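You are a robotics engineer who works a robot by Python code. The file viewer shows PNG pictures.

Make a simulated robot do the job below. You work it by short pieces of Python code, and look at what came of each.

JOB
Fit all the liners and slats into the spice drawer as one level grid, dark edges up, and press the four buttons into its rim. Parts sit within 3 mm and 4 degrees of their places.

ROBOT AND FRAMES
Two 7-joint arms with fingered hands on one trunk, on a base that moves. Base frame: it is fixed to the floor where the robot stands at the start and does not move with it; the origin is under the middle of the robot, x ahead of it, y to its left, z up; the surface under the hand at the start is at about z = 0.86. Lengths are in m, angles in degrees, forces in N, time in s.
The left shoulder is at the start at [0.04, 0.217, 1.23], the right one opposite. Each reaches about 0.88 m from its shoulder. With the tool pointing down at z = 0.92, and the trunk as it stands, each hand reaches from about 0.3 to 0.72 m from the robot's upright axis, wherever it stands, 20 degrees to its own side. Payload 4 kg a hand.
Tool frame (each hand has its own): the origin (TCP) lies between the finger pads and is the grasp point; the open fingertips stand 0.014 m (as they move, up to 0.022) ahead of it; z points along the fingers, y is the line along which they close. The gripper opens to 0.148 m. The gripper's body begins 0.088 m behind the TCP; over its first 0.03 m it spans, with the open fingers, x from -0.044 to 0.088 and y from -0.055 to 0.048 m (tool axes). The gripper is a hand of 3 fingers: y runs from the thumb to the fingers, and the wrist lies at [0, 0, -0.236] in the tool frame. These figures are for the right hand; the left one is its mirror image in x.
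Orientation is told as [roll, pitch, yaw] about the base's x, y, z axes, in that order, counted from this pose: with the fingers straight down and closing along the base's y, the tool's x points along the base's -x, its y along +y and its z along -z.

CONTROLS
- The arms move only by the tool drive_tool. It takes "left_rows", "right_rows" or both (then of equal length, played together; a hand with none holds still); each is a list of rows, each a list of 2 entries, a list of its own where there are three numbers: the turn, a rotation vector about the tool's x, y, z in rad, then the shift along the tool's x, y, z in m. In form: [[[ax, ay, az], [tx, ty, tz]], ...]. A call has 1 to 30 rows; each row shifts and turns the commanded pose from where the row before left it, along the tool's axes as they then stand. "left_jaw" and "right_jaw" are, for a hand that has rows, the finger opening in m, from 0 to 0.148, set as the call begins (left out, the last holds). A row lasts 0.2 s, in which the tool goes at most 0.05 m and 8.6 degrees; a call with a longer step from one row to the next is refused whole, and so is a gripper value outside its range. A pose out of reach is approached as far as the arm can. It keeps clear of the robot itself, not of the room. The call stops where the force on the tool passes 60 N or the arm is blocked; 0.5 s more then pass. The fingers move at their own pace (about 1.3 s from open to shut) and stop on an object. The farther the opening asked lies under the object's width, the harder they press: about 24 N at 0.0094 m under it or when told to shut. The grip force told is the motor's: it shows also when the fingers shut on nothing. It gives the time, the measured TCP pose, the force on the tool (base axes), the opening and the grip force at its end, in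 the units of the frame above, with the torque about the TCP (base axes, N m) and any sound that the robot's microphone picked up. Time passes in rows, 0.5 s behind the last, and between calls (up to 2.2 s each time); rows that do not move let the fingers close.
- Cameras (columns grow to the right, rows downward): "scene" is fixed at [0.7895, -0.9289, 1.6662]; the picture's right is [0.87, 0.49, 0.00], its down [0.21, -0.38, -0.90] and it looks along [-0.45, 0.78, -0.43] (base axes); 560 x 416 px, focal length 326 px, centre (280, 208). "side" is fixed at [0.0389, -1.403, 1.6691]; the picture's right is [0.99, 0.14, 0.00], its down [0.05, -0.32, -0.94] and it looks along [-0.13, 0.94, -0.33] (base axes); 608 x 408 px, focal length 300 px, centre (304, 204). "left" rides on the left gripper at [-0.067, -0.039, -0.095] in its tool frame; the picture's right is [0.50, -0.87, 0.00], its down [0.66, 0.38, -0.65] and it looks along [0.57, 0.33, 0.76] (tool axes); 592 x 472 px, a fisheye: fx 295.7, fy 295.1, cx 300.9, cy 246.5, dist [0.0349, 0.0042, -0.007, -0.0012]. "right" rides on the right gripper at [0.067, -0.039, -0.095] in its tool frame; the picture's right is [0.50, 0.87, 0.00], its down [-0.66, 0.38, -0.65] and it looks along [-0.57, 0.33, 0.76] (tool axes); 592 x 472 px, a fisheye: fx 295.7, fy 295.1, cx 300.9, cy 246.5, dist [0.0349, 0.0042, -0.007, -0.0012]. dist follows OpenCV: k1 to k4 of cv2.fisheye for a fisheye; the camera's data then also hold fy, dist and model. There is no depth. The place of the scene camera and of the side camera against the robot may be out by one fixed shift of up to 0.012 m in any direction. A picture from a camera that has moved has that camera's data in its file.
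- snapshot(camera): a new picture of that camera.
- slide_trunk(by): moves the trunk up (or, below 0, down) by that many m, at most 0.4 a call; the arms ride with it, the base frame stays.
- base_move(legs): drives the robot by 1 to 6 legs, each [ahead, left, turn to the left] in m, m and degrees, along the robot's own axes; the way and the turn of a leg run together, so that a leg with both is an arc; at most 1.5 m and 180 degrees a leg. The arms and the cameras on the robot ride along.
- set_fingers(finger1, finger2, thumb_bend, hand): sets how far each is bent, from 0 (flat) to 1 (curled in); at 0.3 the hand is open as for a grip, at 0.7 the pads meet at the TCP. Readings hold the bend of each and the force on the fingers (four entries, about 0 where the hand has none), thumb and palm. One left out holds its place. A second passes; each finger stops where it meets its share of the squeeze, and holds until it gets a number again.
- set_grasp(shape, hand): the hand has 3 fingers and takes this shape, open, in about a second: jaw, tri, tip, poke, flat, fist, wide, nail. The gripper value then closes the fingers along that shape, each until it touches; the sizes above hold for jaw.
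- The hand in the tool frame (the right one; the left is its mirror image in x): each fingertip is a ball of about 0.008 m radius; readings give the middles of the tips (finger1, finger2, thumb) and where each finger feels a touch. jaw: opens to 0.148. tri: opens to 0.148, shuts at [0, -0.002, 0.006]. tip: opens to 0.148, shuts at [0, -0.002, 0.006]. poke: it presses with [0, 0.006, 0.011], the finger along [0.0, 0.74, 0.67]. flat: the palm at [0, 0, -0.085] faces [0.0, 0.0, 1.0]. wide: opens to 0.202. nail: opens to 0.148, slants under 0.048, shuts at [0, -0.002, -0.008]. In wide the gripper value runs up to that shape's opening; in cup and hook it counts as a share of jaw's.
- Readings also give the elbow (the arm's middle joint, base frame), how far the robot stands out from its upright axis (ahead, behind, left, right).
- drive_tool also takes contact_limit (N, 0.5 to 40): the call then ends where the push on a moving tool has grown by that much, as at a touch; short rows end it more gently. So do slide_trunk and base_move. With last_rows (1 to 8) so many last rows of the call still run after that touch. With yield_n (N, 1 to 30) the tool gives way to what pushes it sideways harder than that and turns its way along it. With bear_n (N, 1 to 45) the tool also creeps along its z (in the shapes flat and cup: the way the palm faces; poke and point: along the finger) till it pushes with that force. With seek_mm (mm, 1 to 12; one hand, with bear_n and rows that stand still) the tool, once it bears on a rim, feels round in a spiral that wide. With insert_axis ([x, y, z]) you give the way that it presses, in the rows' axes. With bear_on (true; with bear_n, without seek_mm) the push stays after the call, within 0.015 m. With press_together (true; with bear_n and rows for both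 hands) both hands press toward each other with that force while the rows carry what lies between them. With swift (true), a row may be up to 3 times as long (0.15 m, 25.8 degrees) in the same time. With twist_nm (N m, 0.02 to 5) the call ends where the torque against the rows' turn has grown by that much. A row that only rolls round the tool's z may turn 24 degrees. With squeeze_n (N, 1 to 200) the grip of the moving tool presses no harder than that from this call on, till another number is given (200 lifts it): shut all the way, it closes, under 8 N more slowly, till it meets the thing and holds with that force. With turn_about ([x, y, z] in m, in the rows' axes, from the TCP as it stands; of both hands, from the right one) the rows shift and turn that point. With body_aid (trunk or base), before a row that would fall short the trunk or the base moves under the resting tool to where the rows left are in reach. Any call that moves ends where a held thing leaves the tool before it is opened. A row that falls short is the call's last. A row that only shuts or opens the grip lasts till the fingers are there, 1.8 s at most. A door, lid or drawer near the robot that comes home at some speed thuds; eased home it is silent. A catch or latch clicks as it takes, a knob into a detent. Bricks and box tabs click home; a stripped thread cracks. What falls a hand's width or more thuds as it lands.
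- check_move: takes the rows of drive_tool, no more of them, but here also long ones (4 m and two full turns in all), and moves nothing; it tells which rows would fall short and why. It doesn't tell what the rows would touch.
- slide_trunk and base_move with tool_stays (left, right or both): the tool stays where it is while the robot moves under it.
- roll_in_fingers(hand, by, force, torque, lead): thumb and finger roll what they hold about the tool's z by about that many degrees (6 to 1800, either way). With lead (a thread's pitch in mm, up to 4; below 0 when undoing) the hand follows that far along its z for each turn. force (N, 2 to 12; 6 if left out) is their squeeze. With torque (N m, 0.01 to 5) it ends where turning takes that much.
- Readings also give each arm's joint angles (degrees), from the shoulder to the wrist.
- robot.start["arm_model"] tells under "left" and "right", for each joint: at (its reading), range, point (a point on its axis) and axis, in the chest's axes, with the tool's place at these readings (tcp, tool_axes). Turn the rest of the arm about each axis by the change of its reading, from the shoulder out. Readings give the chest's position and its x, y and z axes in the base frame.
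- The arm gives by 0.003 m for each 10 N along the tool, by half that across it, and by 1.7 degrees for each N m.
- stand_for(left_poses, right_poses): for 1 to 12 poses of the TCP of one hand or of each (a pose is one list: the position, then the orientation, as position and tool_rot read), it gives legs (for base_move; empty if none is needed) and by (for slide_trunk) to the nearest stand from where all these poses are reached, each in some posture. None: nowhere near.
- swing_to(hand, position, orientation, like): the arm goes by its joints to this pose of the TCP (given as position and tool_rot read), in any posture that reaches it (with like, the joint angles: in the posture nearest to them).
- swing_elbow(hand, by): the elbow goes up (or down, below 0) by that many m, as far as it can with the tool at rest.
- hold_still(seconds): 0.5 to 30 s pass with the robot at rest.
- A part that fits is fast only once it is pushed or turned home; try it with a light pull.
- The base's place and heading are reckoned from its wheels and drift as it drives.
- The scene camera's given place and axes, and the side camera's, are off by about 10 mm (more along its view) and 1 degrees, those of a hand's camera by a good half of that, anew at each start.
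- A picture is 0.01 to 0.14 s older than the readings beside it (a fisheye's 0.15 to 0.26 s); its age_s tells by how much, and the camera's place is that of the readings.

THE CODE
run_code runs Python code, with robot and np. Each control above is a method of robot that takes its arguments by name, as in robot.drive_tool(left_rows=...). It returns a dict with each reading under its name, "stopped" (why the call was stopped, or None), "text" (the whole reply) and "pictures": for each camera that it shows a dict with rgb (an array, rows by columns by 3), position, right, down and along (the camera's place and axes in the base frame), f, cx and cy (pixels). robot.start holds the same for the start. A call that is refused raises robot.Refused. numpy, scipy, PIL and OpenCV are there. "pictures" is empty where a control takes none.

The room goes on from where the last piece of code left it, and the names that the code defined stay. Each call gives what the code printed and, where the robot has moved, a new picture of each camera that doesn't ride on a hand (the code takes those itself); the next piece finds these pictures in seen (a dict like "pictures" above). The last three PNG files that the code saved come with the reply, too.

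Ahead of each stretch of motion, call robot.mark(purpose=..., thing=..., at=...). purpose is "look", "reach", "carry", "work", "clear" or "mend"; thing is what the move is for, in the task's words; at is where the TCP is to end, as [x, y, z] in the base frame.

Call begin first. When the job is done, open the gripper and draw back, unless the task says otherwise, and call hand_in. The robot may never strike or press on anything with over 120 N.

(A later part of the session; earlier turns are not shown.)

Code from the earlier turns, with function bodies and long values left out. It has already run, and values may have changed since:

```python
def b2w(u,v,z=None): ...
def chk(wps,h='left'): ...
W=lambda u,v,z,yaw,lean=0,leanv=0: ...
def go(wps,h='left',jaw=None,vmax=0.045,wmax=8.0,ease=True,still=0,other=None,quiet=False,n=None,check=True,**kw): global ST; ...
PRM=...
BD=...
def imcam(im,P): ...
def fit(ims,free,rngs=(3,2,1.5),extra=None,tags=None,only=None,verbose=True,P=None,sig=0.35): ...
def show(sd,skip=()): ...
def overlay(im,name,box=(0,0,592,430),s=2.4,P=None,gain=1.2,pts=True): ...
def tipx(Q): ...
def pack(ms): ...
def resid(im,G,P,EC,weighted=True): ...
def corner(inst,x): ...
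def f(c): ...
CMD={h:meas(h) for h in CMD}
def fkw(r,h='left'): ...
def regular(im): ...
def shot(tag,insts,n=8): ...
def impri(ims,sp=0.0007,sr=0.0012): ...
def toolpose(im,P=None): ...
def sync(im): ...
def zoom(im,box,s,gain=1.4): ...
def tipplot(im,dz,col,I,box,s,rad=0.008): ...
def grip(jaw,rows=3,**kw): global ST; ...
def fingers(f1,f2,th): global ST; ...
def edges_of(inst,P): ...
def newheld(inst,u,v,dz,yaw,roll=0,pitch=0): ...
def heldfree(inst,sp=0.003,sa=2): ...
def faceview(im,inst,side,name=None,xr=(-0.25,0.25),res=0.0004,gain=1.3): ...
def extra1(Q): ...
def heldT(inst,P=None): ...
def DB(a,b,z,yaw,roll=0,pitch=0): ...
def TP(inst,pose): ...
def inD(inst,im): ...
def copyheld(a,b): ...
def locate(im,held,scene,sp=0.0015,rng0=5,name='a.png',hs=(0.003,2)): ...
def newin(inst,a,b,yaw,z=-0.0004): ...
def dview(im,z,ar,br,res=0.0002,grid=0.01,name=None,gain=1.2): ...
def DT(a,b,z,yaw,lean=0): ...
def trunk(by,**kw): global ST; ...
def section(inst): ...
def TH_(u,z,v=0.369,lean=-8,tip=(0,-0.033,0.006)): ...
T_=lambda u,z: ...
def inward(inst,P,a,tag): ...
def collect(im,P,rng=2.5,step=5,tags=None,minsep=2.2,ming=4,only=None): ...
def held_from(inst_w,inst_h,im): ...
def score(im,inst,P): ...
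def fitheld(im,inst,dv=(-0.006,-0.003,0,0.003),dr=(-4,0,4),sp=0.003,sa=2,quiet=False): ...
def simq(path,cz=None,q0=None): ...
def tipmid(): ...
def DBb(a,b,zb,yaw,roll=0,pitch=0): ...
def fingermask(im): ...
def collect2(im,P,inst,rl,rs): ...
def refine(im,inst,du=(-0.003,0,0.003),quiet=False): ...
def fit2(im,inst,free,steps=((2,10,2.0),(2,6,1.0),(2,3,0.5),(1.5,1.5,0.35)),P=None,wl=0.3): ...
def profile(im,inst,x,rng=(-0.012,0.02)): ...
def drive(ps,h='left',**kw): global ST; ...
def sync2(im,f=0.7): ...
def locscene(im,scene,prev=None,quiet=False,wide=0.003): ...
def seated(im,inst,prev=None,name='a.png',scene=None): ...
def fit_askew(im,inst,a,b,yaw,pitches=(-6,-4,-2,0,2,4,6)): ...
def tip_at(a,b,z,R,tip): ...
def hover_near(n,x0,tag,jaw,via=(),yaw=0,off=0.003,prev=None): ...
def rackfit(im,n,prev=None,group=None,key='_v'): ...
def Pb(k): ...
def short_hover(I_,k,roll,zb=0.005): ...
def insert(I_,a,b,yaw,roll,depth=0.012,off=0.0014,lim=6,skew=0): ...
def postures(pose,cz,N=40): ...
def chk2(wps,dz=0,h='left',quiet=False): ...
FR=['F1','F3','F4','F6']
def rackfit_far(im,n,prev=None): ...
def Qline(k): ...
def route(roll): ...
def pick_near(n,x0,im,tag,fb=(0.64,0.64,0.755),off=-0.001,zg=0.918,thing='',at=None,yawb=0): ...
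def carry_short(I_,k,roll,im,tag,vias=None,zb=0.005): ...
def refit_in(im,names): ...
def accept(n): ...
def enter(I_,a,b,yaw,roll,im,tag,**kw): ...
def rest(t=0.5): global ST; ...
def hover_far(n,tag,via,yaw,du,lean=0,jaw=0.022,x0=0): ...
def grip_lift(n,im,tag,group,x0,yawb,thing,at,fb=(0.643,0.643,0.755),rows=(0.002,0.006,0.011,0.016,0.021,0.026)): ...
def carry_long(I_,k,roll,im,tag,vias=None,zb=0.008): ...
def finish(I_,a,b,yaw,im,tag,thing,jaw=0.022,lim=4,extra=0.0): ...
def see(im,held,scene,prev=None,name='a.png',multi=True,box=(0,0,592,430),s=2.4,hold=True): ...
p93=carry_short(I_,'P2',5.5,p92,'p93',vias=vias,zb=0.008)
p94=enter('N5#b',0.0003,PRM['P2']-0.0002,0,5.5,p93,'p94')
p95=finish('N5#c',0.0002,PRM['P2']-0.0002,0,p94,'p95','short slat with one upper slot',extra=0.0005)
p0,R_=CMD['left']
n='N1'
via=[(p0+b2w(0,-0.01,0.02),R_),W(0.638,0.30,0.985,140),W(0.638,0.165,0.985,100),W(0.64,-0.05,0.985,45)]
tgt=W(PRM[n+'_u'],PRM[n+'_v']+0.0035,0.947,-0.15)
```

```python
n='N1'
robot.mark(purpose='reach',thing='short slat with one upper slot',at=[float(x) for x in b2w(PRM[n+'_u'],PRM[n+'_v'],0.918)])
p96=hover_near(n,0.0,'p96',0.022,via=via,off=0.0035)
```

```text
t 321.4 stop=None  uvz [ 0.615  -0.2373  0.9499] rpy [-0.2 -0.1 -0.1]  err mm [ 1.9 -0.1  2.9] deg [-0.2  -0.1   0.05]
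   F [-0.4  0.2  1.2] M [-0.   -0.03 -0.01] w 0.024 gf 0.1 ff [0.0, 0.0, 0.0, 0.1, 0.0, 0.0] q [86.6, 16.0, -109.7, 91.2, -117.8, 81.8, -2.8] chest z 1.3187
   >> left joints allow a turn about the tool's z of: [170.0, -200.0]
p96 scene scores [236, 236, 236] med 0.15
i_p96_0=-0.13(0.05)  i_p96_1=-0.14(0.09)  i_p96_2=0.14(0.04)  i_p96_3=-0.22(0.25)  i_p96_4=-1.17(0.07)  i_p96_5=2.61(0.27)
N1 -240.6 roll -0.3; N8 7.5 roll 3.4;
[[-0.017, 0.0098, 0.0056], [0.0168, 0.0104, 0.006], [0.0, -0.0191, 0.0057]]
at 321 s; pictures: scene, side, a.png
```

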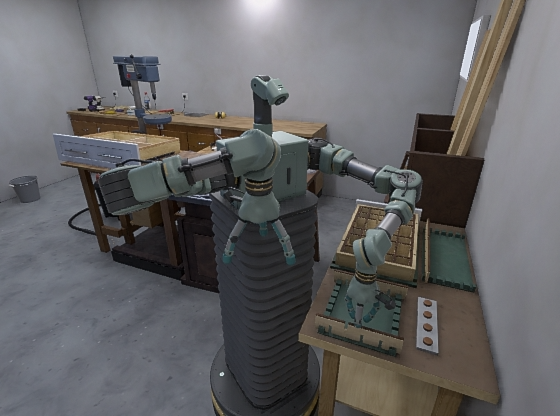

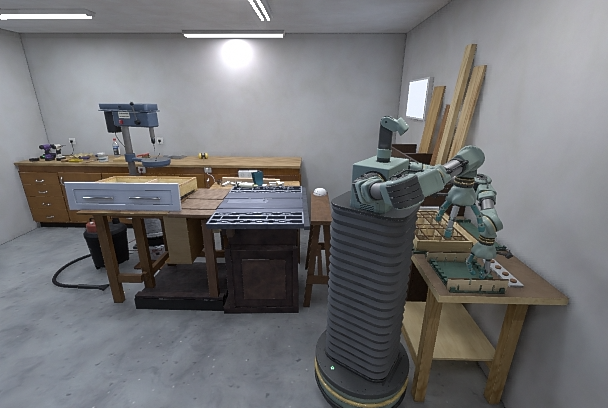

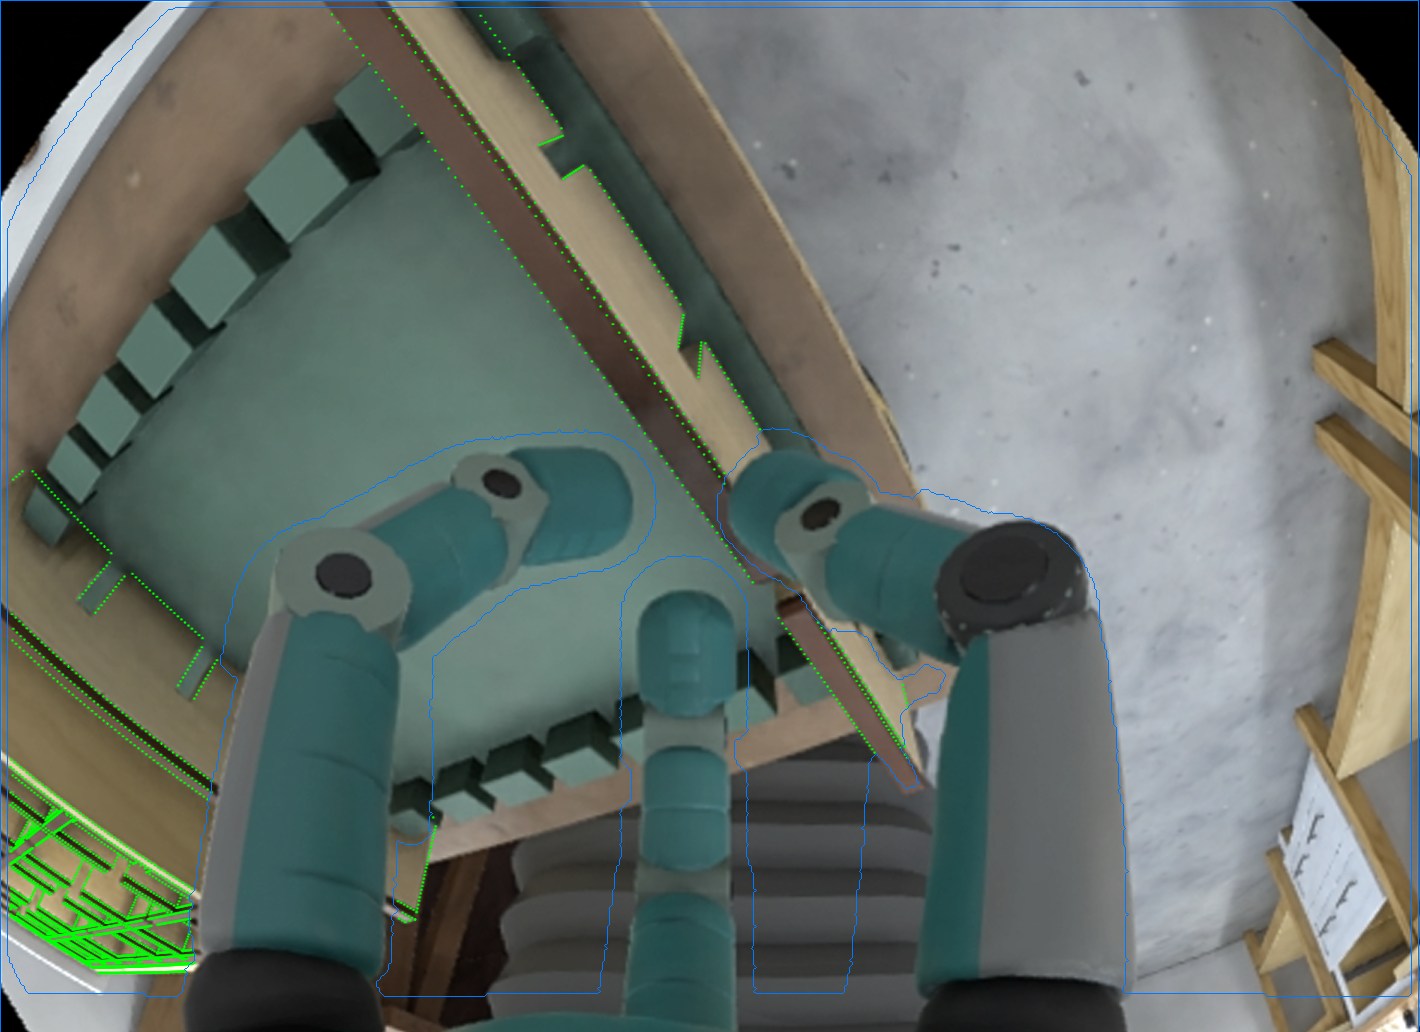

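```python
at=DBb(0,PRM['P6'],0.0)[0]
p97=pick_near('N1',0.0,p96,'p97',fb=(0.643,0.643,0.755),off=0.0,zg=0.918,thing='short slat with one upper slot',at=DT(0,PRM['P6'],0.946,0)[0],yawb=0)
```

```text
Traceback (most recent call last):
  File "code159", line 1, in <module>
    at=DBb(0,PRM['P6'],0.0)[0]
       ~~~^^^^^^^^^^^^^^^^^
TypeError: DBb() missing 1 required positional argument: 'yaw'
at 321 s; pictures: none, as the robot has not moved
```

```python
at=DBb(0,PRM['P6'],0.013,0)[0]; print(at)
```

```text
[0.5805 0.3175 1.005 ]
at 321 s; pictures: none, as the robot has not moved
```

```python
at=DT(0,PRM['P6'],0.013,0)[0]
p97=pick_near('N1',0.0,p96,'p97',fb=(0.643,0.643,0.755),off=0.0,zg=0.918,thing='short slat with one upper slot',at=at,yawb=0)
```

```text
sync by [ 1.7 -0.2  3.7] [-0.3  -0.14  0.17]
t 323.3 stop=None  uvz [ 0.6144 -0.2414  0.9168] rpy [-0.4  0.  -0.1]  err mm [ 1.2 -0.7 -1.2] deg [-0.4   0.    0.05]
   F [ 0.2 -0.1  0.9] M [-0.01  0.   -0.03] w 0.024 gf 0.2 ff [0.0, 0.1, 0.0, 0.1, 0.0, 0.0] q [83.0, 14.4, -110.6, 87.7, -119.3, 79.3, -2.6] chest z 1.3187
   >> left joints allow a turn about the tool's z of: [170.0, -200.0]
t 324.4 stop=None  uvz [ 0.6147 -0.2422  0.9179] rpy [ 0.1  0.1 -0.1]  err mm [ 1.5 -1.6 -0.1] deg [0.1  0.1  0.05]
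   F [-1.  -3.1  2. ] M [-0.01  0.01  0.  ] w 0.0094 gf 20.3 ff [9.3, 9.2, 0.0, 0.0, 21.0, 0.0] q [83.1, 14.2, -110.6, 87.1, -118.8, 79.7, -3.4] chest z 1.3192
   bend [0.63, 0.63, 0.7] tips [[-0.0179, 0.0122, 0.0072], [0.0165, 0.0123, 0.0068], [0.0, -0.0065, 0.0054]] touch [[-0.0165, 0.0072, 0.0068], [0.0171, 0.0073, 0.0074], [-0.0006, -0.0006, 0.0056]]
relief -3.104741390873438
t 327.0 stop=None  uvz [ 0.6144 -0.244   0.9965] rpy [ 0.1  0.2 -0.1]  err mm [ 1.3 -0.9  0.5] deg [0.1  0.2  0.05]
   F [ 0.1 -0.1 -1.1] M [-0.02  0.02 -0.02] w 0.0095 gf 19.9 ff [10.0, 9.7, 0.0, 0.0, 19.6, 0.0] q [91.4, 15.5, -108.1, 92.2, -114.2, 85.7, -4.6] chest z 1.3186
   >> left joints allow a turn about the tool's z of: [170.0, -200.0]
[0.63, 0.63, 0.7] [[-0.0161, 0.0115, 0.0066], [0.0165, 0.0123, 0.0068], [0.0, -0.0065, 0.0054]] [[-0.0156, 0.0071, 0.0073], [0.0165, 0.0068, 0.007], [-0.0002, -0.0004, 0.0057]]
p97 scene scores [166, 166] med 0.14
i_p97_0=-0.02(0.08)  i_p97_1=-0.14(0.10)  i_p97_2=0.02(0.07)  i_p97_3=-1.24(0.57)  i_p97_4=0.74(0.72)  i_p97_5=-0.13(0.73)
held scores [94, 93]
N1#a_u=-1.26(0.11)  N1#a_v=4.94(0.07)  N1#a_dz=6.95(0.19)  N1#a_yaw=-0.09(0.06)  N1#a_roll=-3.46(0.10)  N1#a_pitch=0.29(0.14)
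N1#a in the drawer: mm [   0.15 -603.04   69.72] yaw 0.16 pitch 0.31 roll -3.39  bottom ends [-131.7 -606.9   11.3] [ 131.4 -606.2    9.9]
at 327 s; pictures: scene, side, a.png
```

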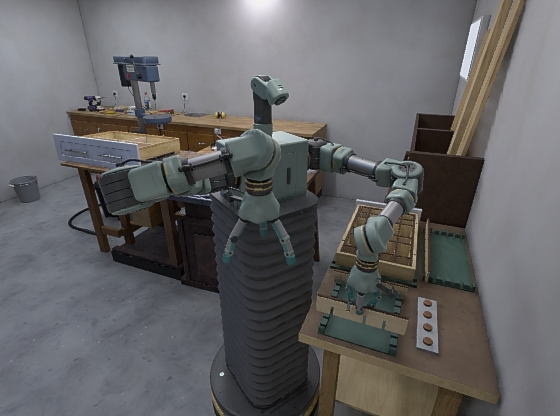

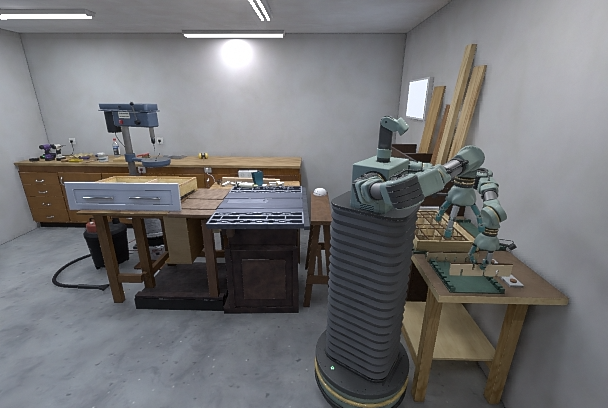

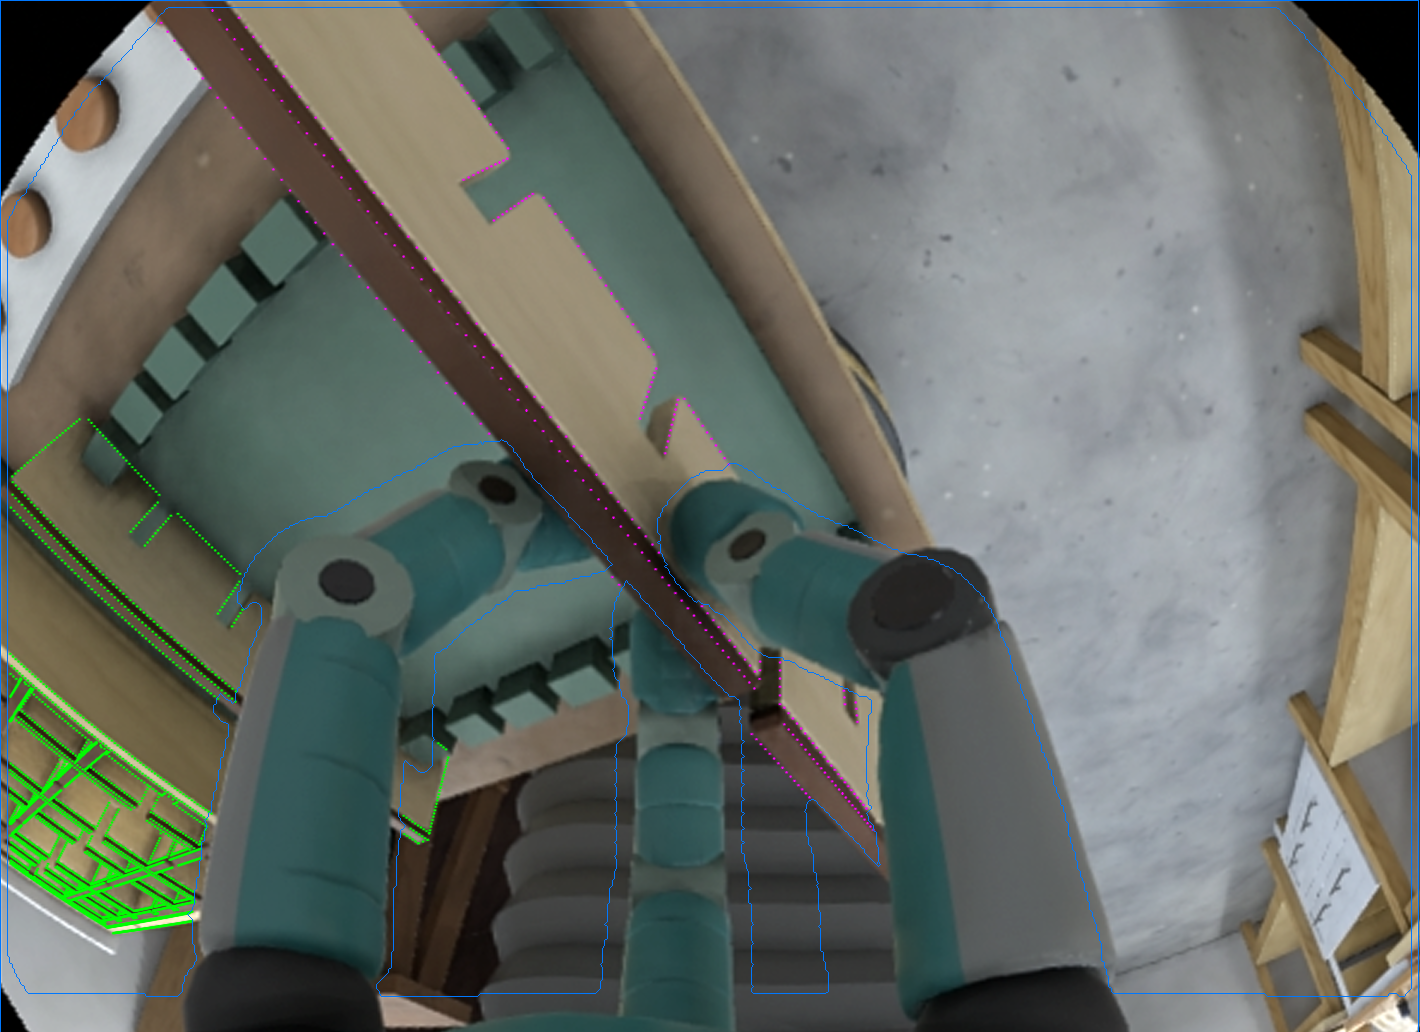

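```python
p98=carry_short('N1#a','P6',-5.5,p97,'p98',vias=None,zb=0.008)
```

```text
sync by [ 0.1  0.1 -0.3] [0.04 0.01 0.06]
t 331.1 stop=None  uvz [0.6179 0.2447 0.9922] rpy [-2.1 -0.2 -0.4]  err mm [ 1.8  0.2 -0.7] deg [-0.06  0.09 -0.19]
   F [ 0.3 -0.   0.1] M [-0.02  0.   -0.01] w 0.0094 gf 19.8 ff [9.8, 9.7, 0.1, 0.0, 19.4, 0.1] q [102.8, 104.9, -121.7, 136.5, -133.4, 92.1, -49.9] chest z 1.319
   >> left joints allow a turn about the tool's z of: [130.0, -250.0]
p98 scene scores [618, 613] med 0.19
i_p98_0=-0.09(0.03)  i_p98_1=-0.07(0.04)  i_p98_2=0.07(0.02)  i_p98_3=0.05(0.08)  i_p98_4=-1.20(0.07)  i_p98_5=1.50(0.06)
held scores [72, 71]
N1#b_u=-0.55(0.10)  N1#b_v=4.60(0.08)  N1#b_dz=7.56(0.20)  N1#b_yaw=-0.04(0.06)  N1#b_roll=-3.07(0.12)  N1#b_pitch=0.44(0.13)
N1#b in the drawer: mm [   3.5  -116.49   67.96] yaw -0.08 pitch 0.10 roll -5.26  bottom ends [-128.1 -121.7    9.2] [ 134.9 -122.1    8.8]
[0.63, 0.63, 0.7] [[-0.0161, 0.0115, 0.0066], [0.0165, 0.0123, 0.0068], [0.0, -0.0065, 0.0054]]
at 331 s; pictures: scene, side, a.png
```

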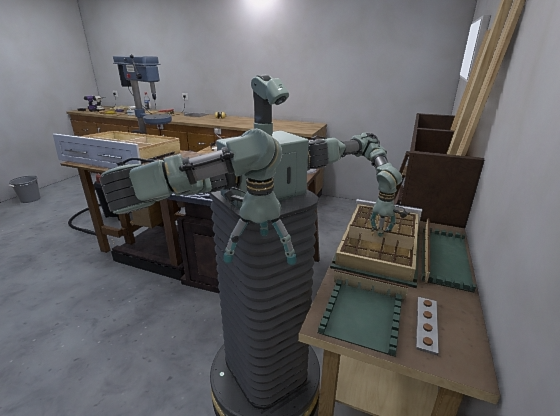

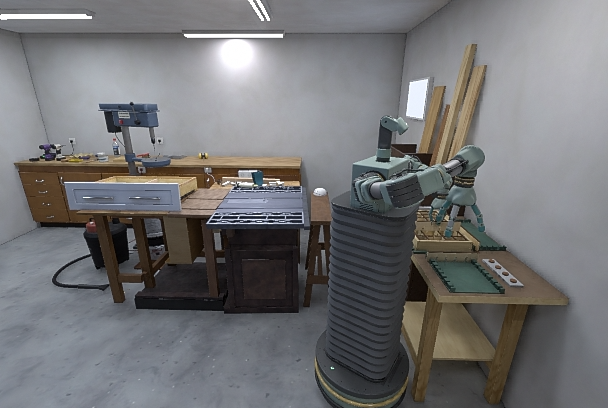

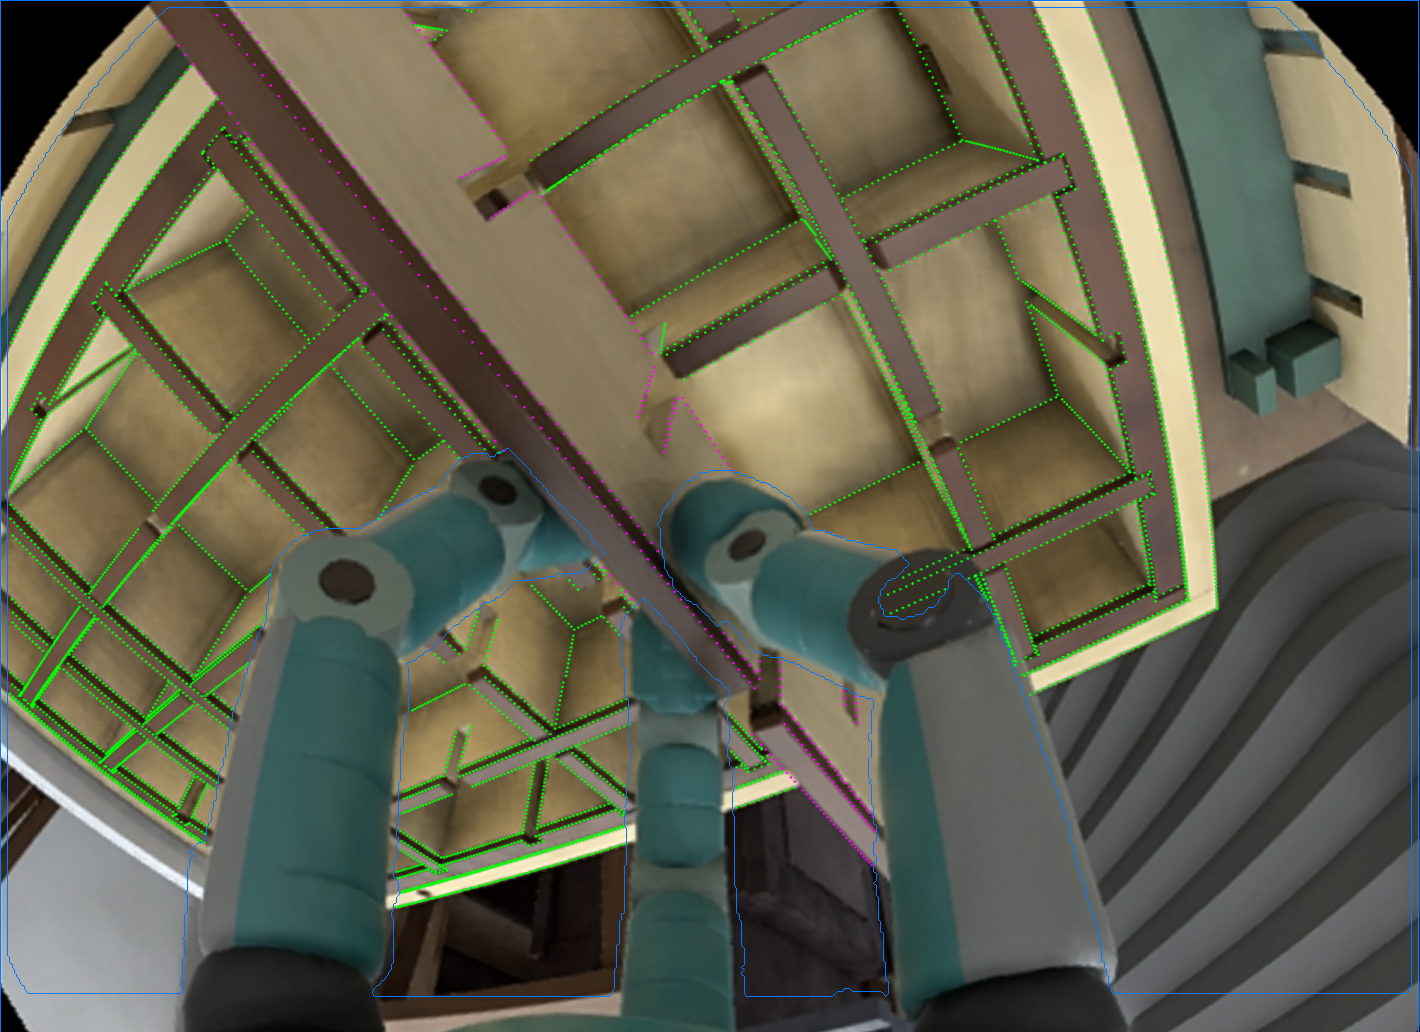

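```python
p99=enter('N1#b',0.0003,PRM['P6']-0.0002,0,-5.5,p98,'p99')
```

```text
sync by [ 2.2 -0.9  0.4] [-0.14 -0.04 -0.11]
t 334.3 stop=None  uvz [0.6158 0.2438 0.9705] rpy [ 1.7 -0.4 -0.4]  err mm [ 0.5  1.4 -1.8] deg [ 0.    0.04 -0.12]
   F [ 0.4 -0.   0. ] M [ 0.01  0.03 -0.03] w 0.0094 gf 19.5 ff [9.9, 9.7, 0.0, 0.0, 19.4, 0.0] q [100.6, 100.2, -126.3, 136.6, -138.2, 89.8, -42.6] chest z 1.319
   >> left joints allow a turn about the tool's z of: [130.0, -220.0]
p99 scene scores [575, 575, 575] med 0.22
i_p99_0=-0.06(0.02)  i_p99_1=-0.20(0.03)  i_p99_2=0.04(0.02)  i_p99_3=0.42(0.06)  i_p99_4=-2.17(0.06)  i_p99_5=1.00(0.05)
held scores [59, 59]
N1#c_u=-1.40(0.12)  N1#c_v=5.07(0.11)  N1#c_dz=6.42(0.25)  N1#c_yaw=0.17(0.07)  N1#c_roll=-2.84(0.13)  N1#c_pitch=0.59(0.14)
N1#c in the drawer: mm [   0.14 -118.56   45.51] yaw 0.12 pitch -0.01 roll -1.27  bottom ends [-131.4 -120.1  -13.7] [ 131.7 -119.6  -13.7]
[0.63, 0.63, 0.7] [[-0.0161, 0.0115, 0.0066], [0.0165, 0.0123, 0.0068], [0.0, -0.0065, 0.0054]]
at 334 s; pictures: scene, side, a.png
```

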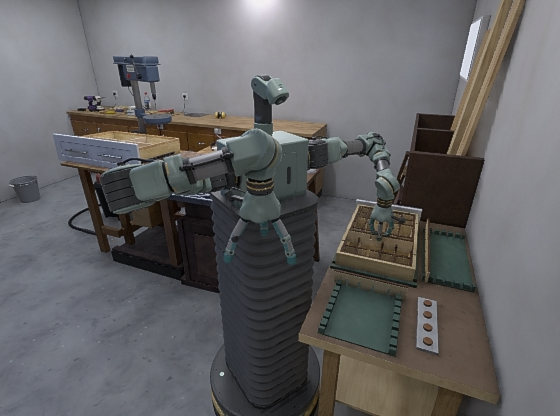

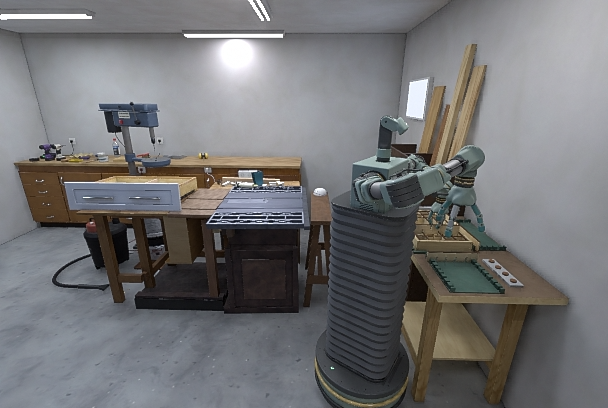

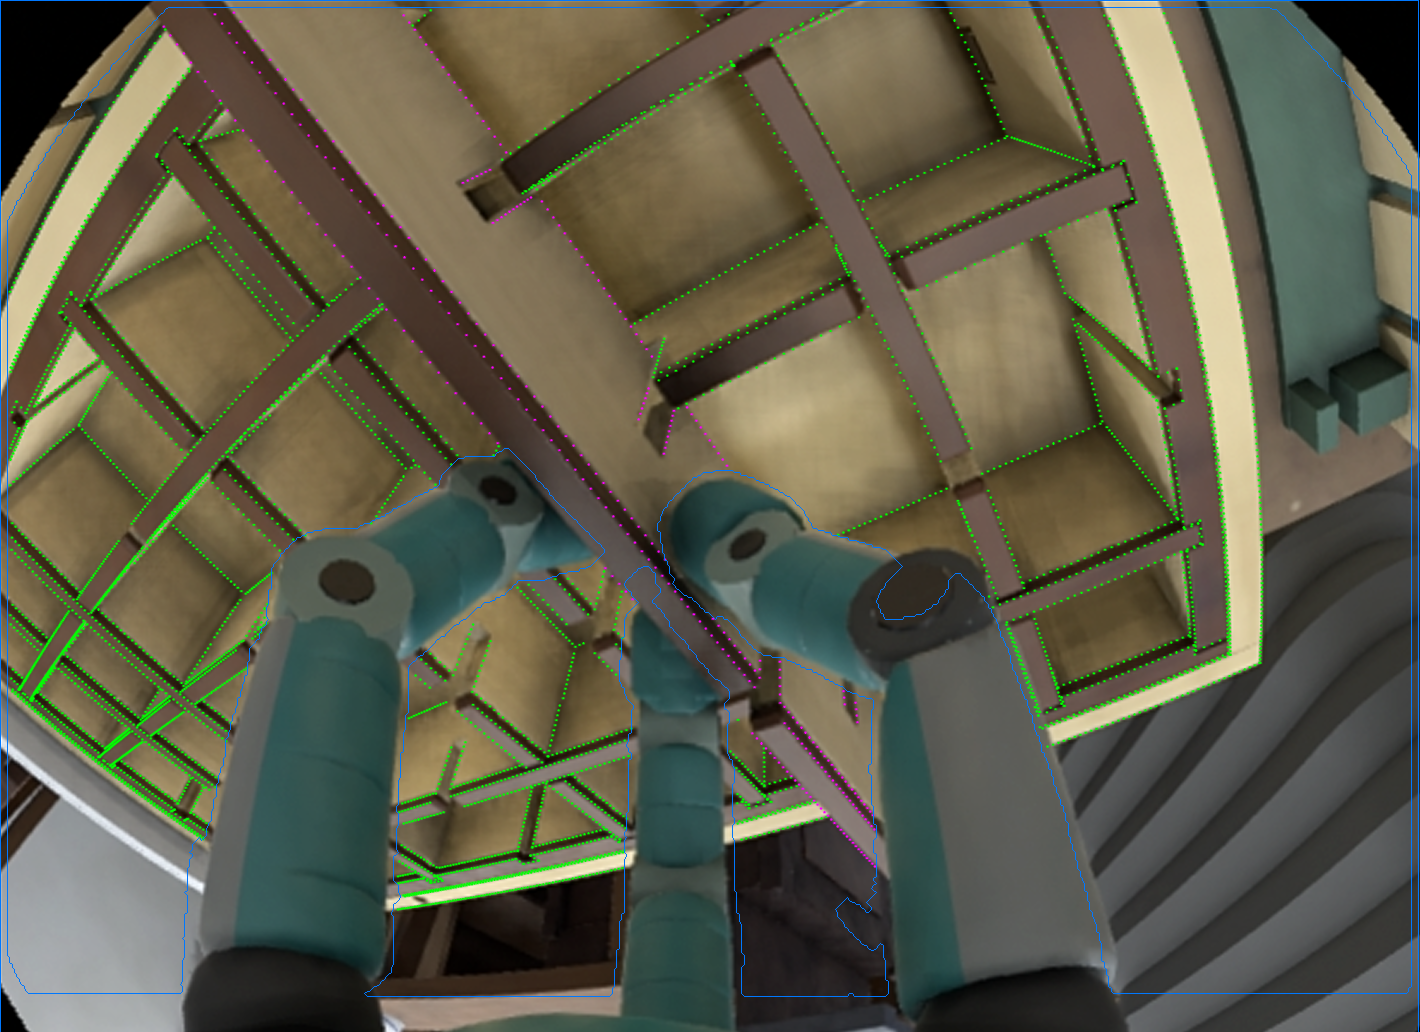

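```python
p100=finish('N1#c',0.0002,PRM['P6']-0.0002,0,p99,'p100','short slat with one upper slot',extra=0.0008)
```

```text
sync by [ 0.5 -0.6 -0.4] [-0.09 -0.11 -0.07]
t 335.8 stop=None  uvz [0.6153 0.2412 0.9476] rpy [ 2.8 -0.2 -0.4]  err mm [-0.7  0.7 -0.8] deg [-0.04  0.38  0.11]
   F [-1.3  1.1  0.6] M [ 0.01  0.01 -0.01] w 0.0092 gf 20.4 ff [10.3, 9.9, 0.0, 0.0, 20.1, 0.0] q [94.4, 96.1, -127.2, 134.7, -139.9, 83.4, -36.3] chest z 1.3205
   >> left joints allow a turn about the tool's z of: [130.0, -210.0]
t 337.1 stop=None  uvz [0.6155 0.2412 0.9478] rpy [ 2.8 -0.2 -0.4]  err mm [-0.6  0.7 -0.6] deg [-0.04  0.38  0.11]
   F [-0.2  0.9  0.6] M [-0.04 -0.01 -0.01] w 0.0222 gf 0.0 ff [0.0, 0.0, 0.0, 0.1, 0.1, 0.1] q [94.4, 96.1, -127.2, 134.7, -139.9, 83.4, -36.3] chest z 1.3205
   >> left joints allow a turn about the tool's z of: [130.0, -210.0]
   tips [[-0.0176, 0.0101, 0.0052], [0.0175, 0.0093, 0.0076], [0.0004, -0.02, 0.0061]] touch None mean F [-0.14 -0.32 -0.32]
p100 scene scores [630, 629, 629] med 0.23
i_p100_0=-0.03(0.02)  i_p100_1=-0.17(0.02)  i_p100_2=0.09(0.02)  i_p100_3=0.75(0.04)  i_p100_4=-0.69(0.04)  i_p100_5=1.27(0.04)
[60, 58, 56, 46, 38]
N1@ in the drawer: mm [   0.79 -119.11   -0.88] yaw 0.00 pitch -0.09 roll 0.01  bottom ends [-130.6 -119.1  -60.3] [ 132.4 -119.1  -59.9]
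at 337 s; pictures: scene, side, a.png
```

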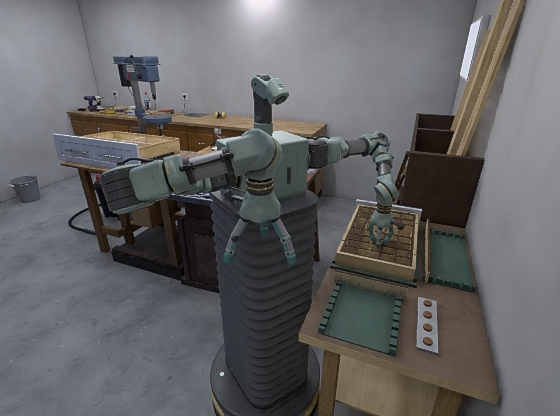

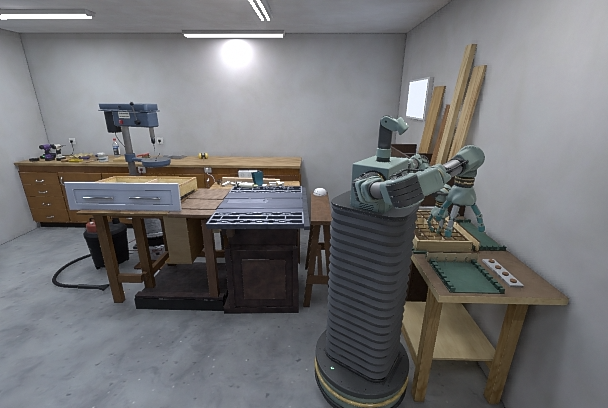

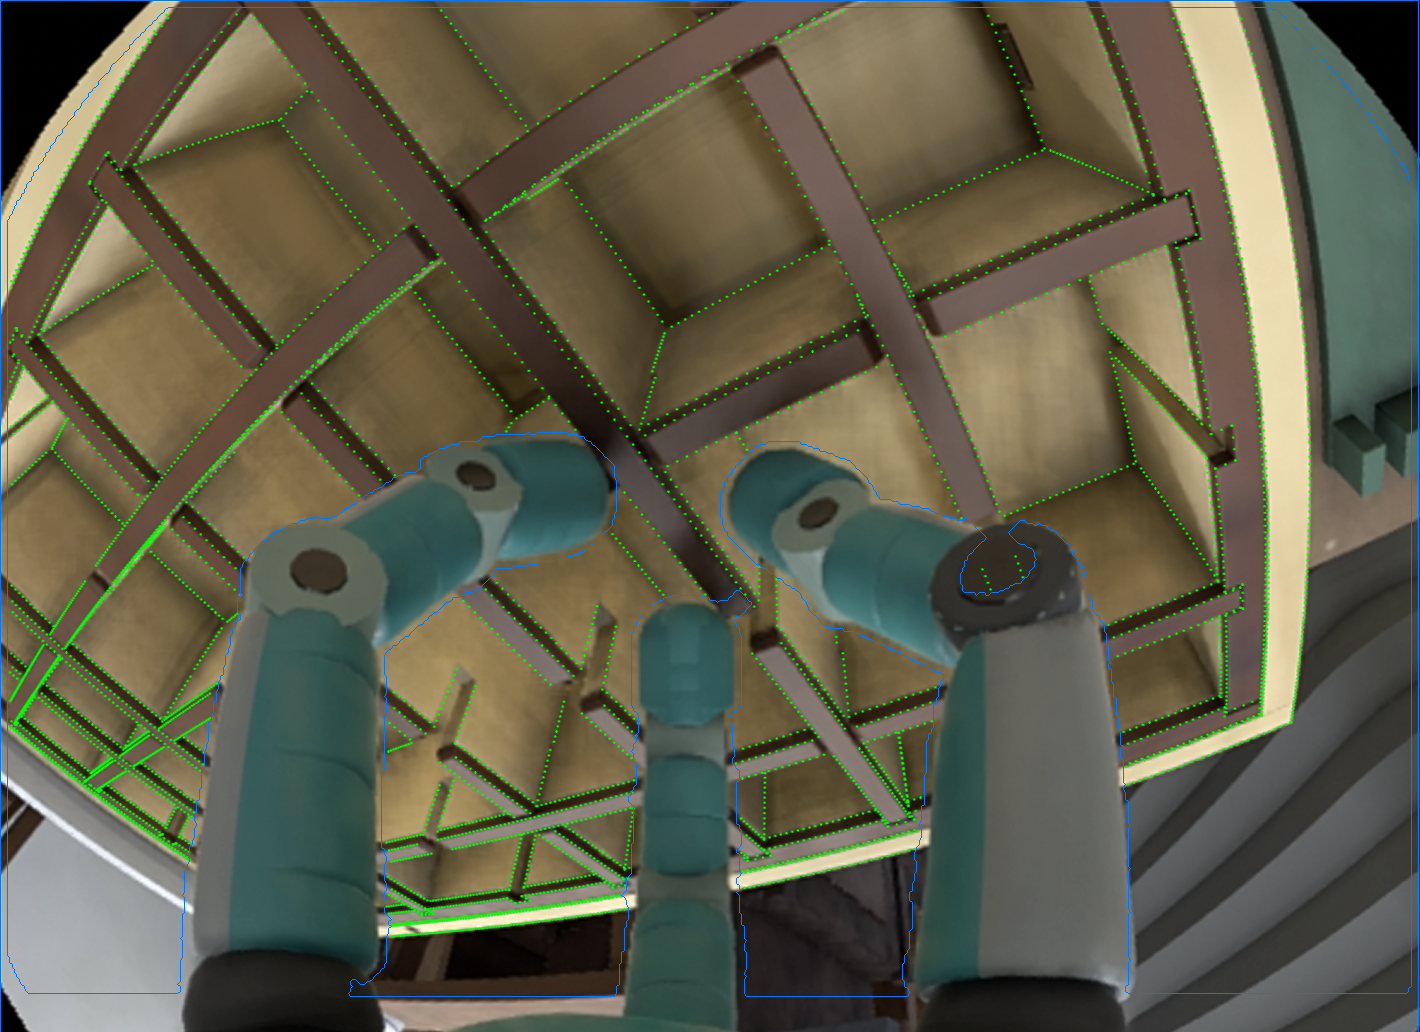

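```python
accept('N1@'); sync2(p100,0.4)
p0,R_=CMD['left']; n='F1'
via=[(p0+b2w(0.01,0.005,0.02),R_),W(0.72,0.31,0.975,50)]
chk(via+[W(PRM[n+'_u']-0.0035,PRM[n+'_v'],0.947,89.7)])
```

```text
sync by [0.2 0.1 0.1] [-0.03  0.05  0.07]
every row is in reach
left fingertips at the last pose, as now bent (base frame): [[0.749, 0.477, 0.94], [0.753, 0.442, 0.939], [0.78, 0.462, 0.94]]
at 337 s; pictures: scene, side
```

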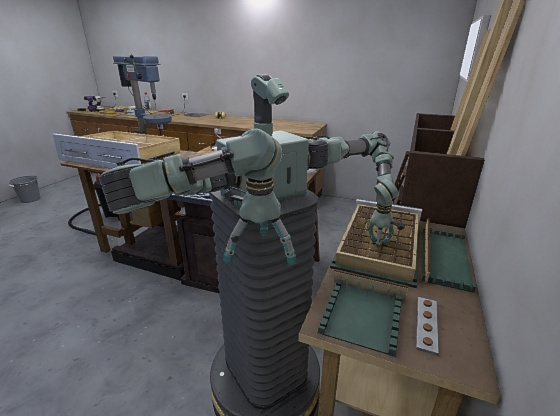

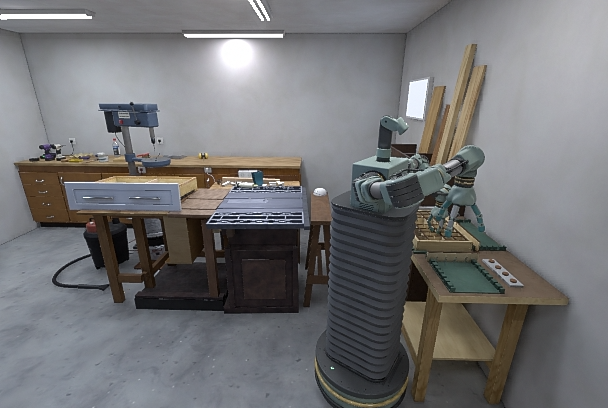

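```python
robot.mark(purpose='reach',thing='long slat with one upper slot',at=[float(x) for x in b2w(PRM['F1_u'],PRM['F1_v'],0.9175)])
p101=hover_far('F1','p101',via,90,du=-0.0035)
```

```text
t 340.6 stop=None  uvz [0.8102 0.3672 0.9456] rpy [ 0.  -0.1 89.8]  err mm [-0.7  3.2 -2.4] deg [ 0.1 -0.   0.1]
   F [ 0.4 -1.  -0.5] M [0.   0.04 0.03] w 0.0213 gf 0.2 ff [0.0, 0.0, 0.0, 0.0, 0.1, 0.0] q [97.8, 88.9, -125.1, 81.2, -106.2, 74.2, 4.1] chest z 1.3186
   >> left joints allow a turn about the tool's z of: [170.0, -160.0]
p101 scene scores [599, 599, 599] med 0.21
i_p101_0=-0.06(0.03)  i_p101_1=0.29(0.03)  i_p101_2=-0.06(0.03)  i_p101_3=0.55(0.05)  i_p101_4=-0.84(0.13)  i_p101_5=0.75(0.09)
F1 814.6 364.0 roll -0.0;
[[-0.0158, 0.011, 0.0063], [0.0161, 0.0103, 0.0065], [0.0004, -0.02, 0.0061]] [0.8111 0.3664 0.9456]
at 341 s; pictures: scene, side, a.png
```

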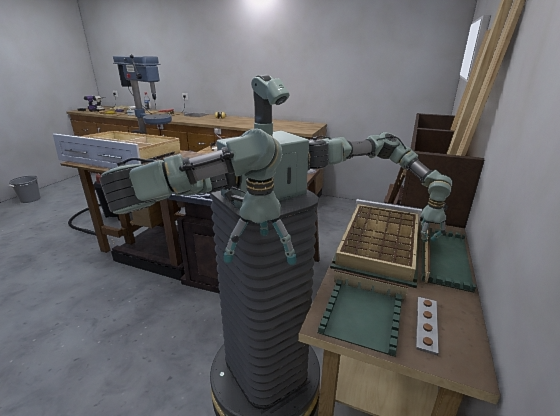

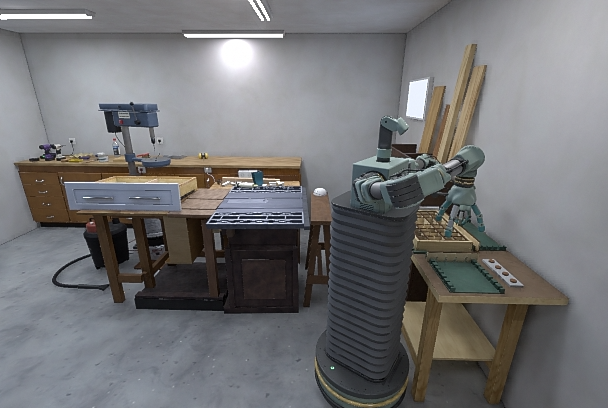

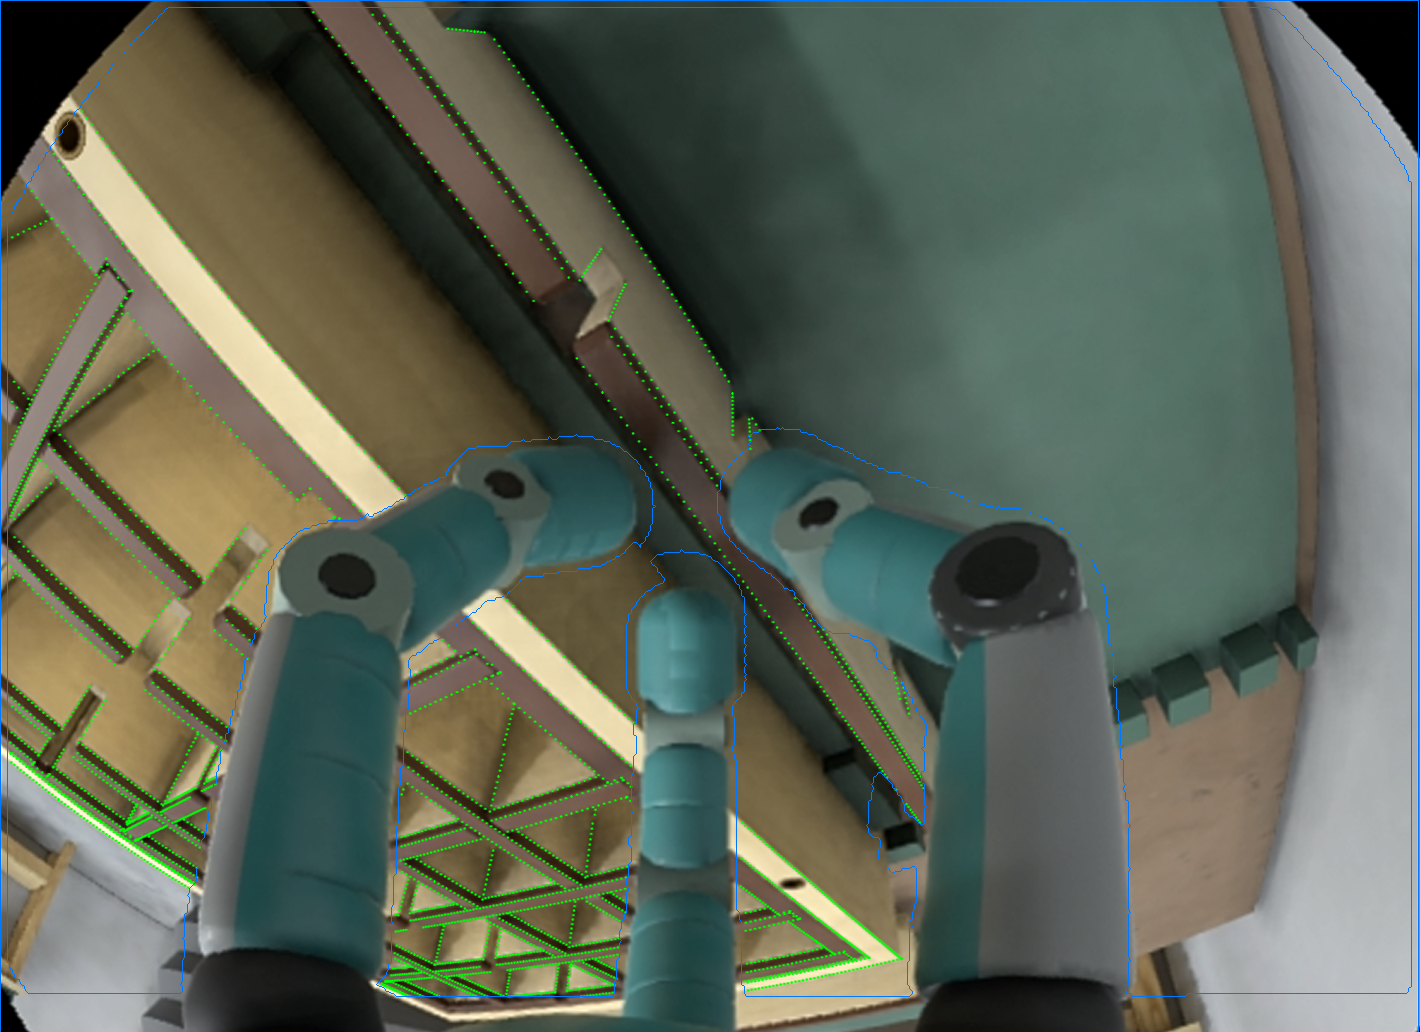

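```python
sync2(p101,0.8); u,v=PRM['F1_u'],PRM['F1_v']
r=go([W(u-0.0035,v,0.938,89.7),W(u-0.0035,v,0.928,89.7),W(u+0.001,v,0.9175,89.7)],vmax=0.005,contact_limit=3.5,ease=False)
if not r['stopped']:
    p102=grip_lift('F1',p101,'p102',FR,0,0,'long slat with one upper slot',DT(PRM['Qb'],0,0.013,90)[0])
```

```text
sync by [ 0.2  1.9 -1.9] [ 0.12  0.23 -0.04]
t 342.3 stop=None  uvz [0.8157 0.3637 0.9184] rpy [ 0.1 -0.1 89.7]  err mm [ 0.1 -0.2  0.9] deg [0.1 0.1 0. ]
   F [-0.5 -0.   0.4] M [0.   0.02 0.04] w 0.0213 gf 0.1 ff [0.5, 0.1, 0.0, 0.0, 0.0, 0.0] q [92.8, 85.4, -126.9, 77.7, -99.9, 66.6, 5.3] chest z 1.3186
   >> left joints allow a turn about the tool's z of: [170.0, -160.0]
t 343.5 stop=None  uvz [0.8166 0.3641 0.918 ] rpy [-0.1 -0.2 89.7]  err mm [1.  0.2 0.5] deg [ 0.2 -0.1 -0. ]
   F [2.8 0.9 1.3] M [ 0.02 -0.08  0.  ] w 0.0098 gf 20.0 ff [8.8, 9.5, 0.0, 0.1, 20.8, 0.0] q [92.8, 85.5, -126.8, 77.8, -100.1, 66.5, 5.4] chest z 1.3187
   bend [0.63, 0.63, 0.7] tips [[-0.0168, 0.0131, 0.0068], [0.0167, 0.0132, 0.0059], [-0.0001, -0.0057, 0.0065]] touch [[-0.0173, 0.0086, 0.0064], [0.0182, 0.0078, 0.0067], [0.0003, -0.0006, 0.0064]]
relief -2.820031047712511
t 345.2 stop=None  uvz [0.8168 0.3639 0.9438] rpy [-0.  -0.1 89.7]  err mm [-1.  -0.   0.3] deg [ 0.1 -0.  -0. ]
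   F [ 0.4  0.7 -1.5] M [-0.03 -0.01  0.01] w 0.0099 gf 18.1 ff [8.8, 9.2, 0.0, 0.0, 17.9, 0.1] q [96.3, 87.7, -124.2, 79.7, -105.0, 73.6, 3.7] chest z 1.3186
   >> left joints allow a turn about the tool's z of: [170.0, -160.0]
[0.63, 0.63, 0.7] [[-0.0168, 0.0131, 0.0068], [0.0168, 0.0119, 0.0076], [0.0002, -0.0058, 0.006]] [[-0.0166, 0.0074, 0.0069], [0.017, 0.0066, 0.0062], [0.0004, -0.0006, 0.0069]]
p102 scene scores [464, 464, 464] med 0.16
i_p102_0=0.09(0.04)  i_p102_1=-0.04(0.04)  i_p102_2=-0.03(0.04)  i_p102_3=-0.06(0.15)  i_p102_4=-0.67(0.18)  i_p102_5=1.22(0.19)
held scores [53, 62]
F1#a_u=0.16(0.08)  F1#a_v=4.99(0.16)  F1#a_dz=5.43(0.31)  F1#a_yaw=0.12(0.06)  F1#a_roll=-0.31(0.12)  F1#a_pitch=0.22(0.12)
F1#a in the drawer: mm [196.67   0.03  17.49] yaw 90.08 pitch 0.01 roll -0.37  bottom ends [ 197.4 -230.9  -41.7] [196.7 230.9 -41.8]
at 345 s; pictures: scene, side, a.png
```

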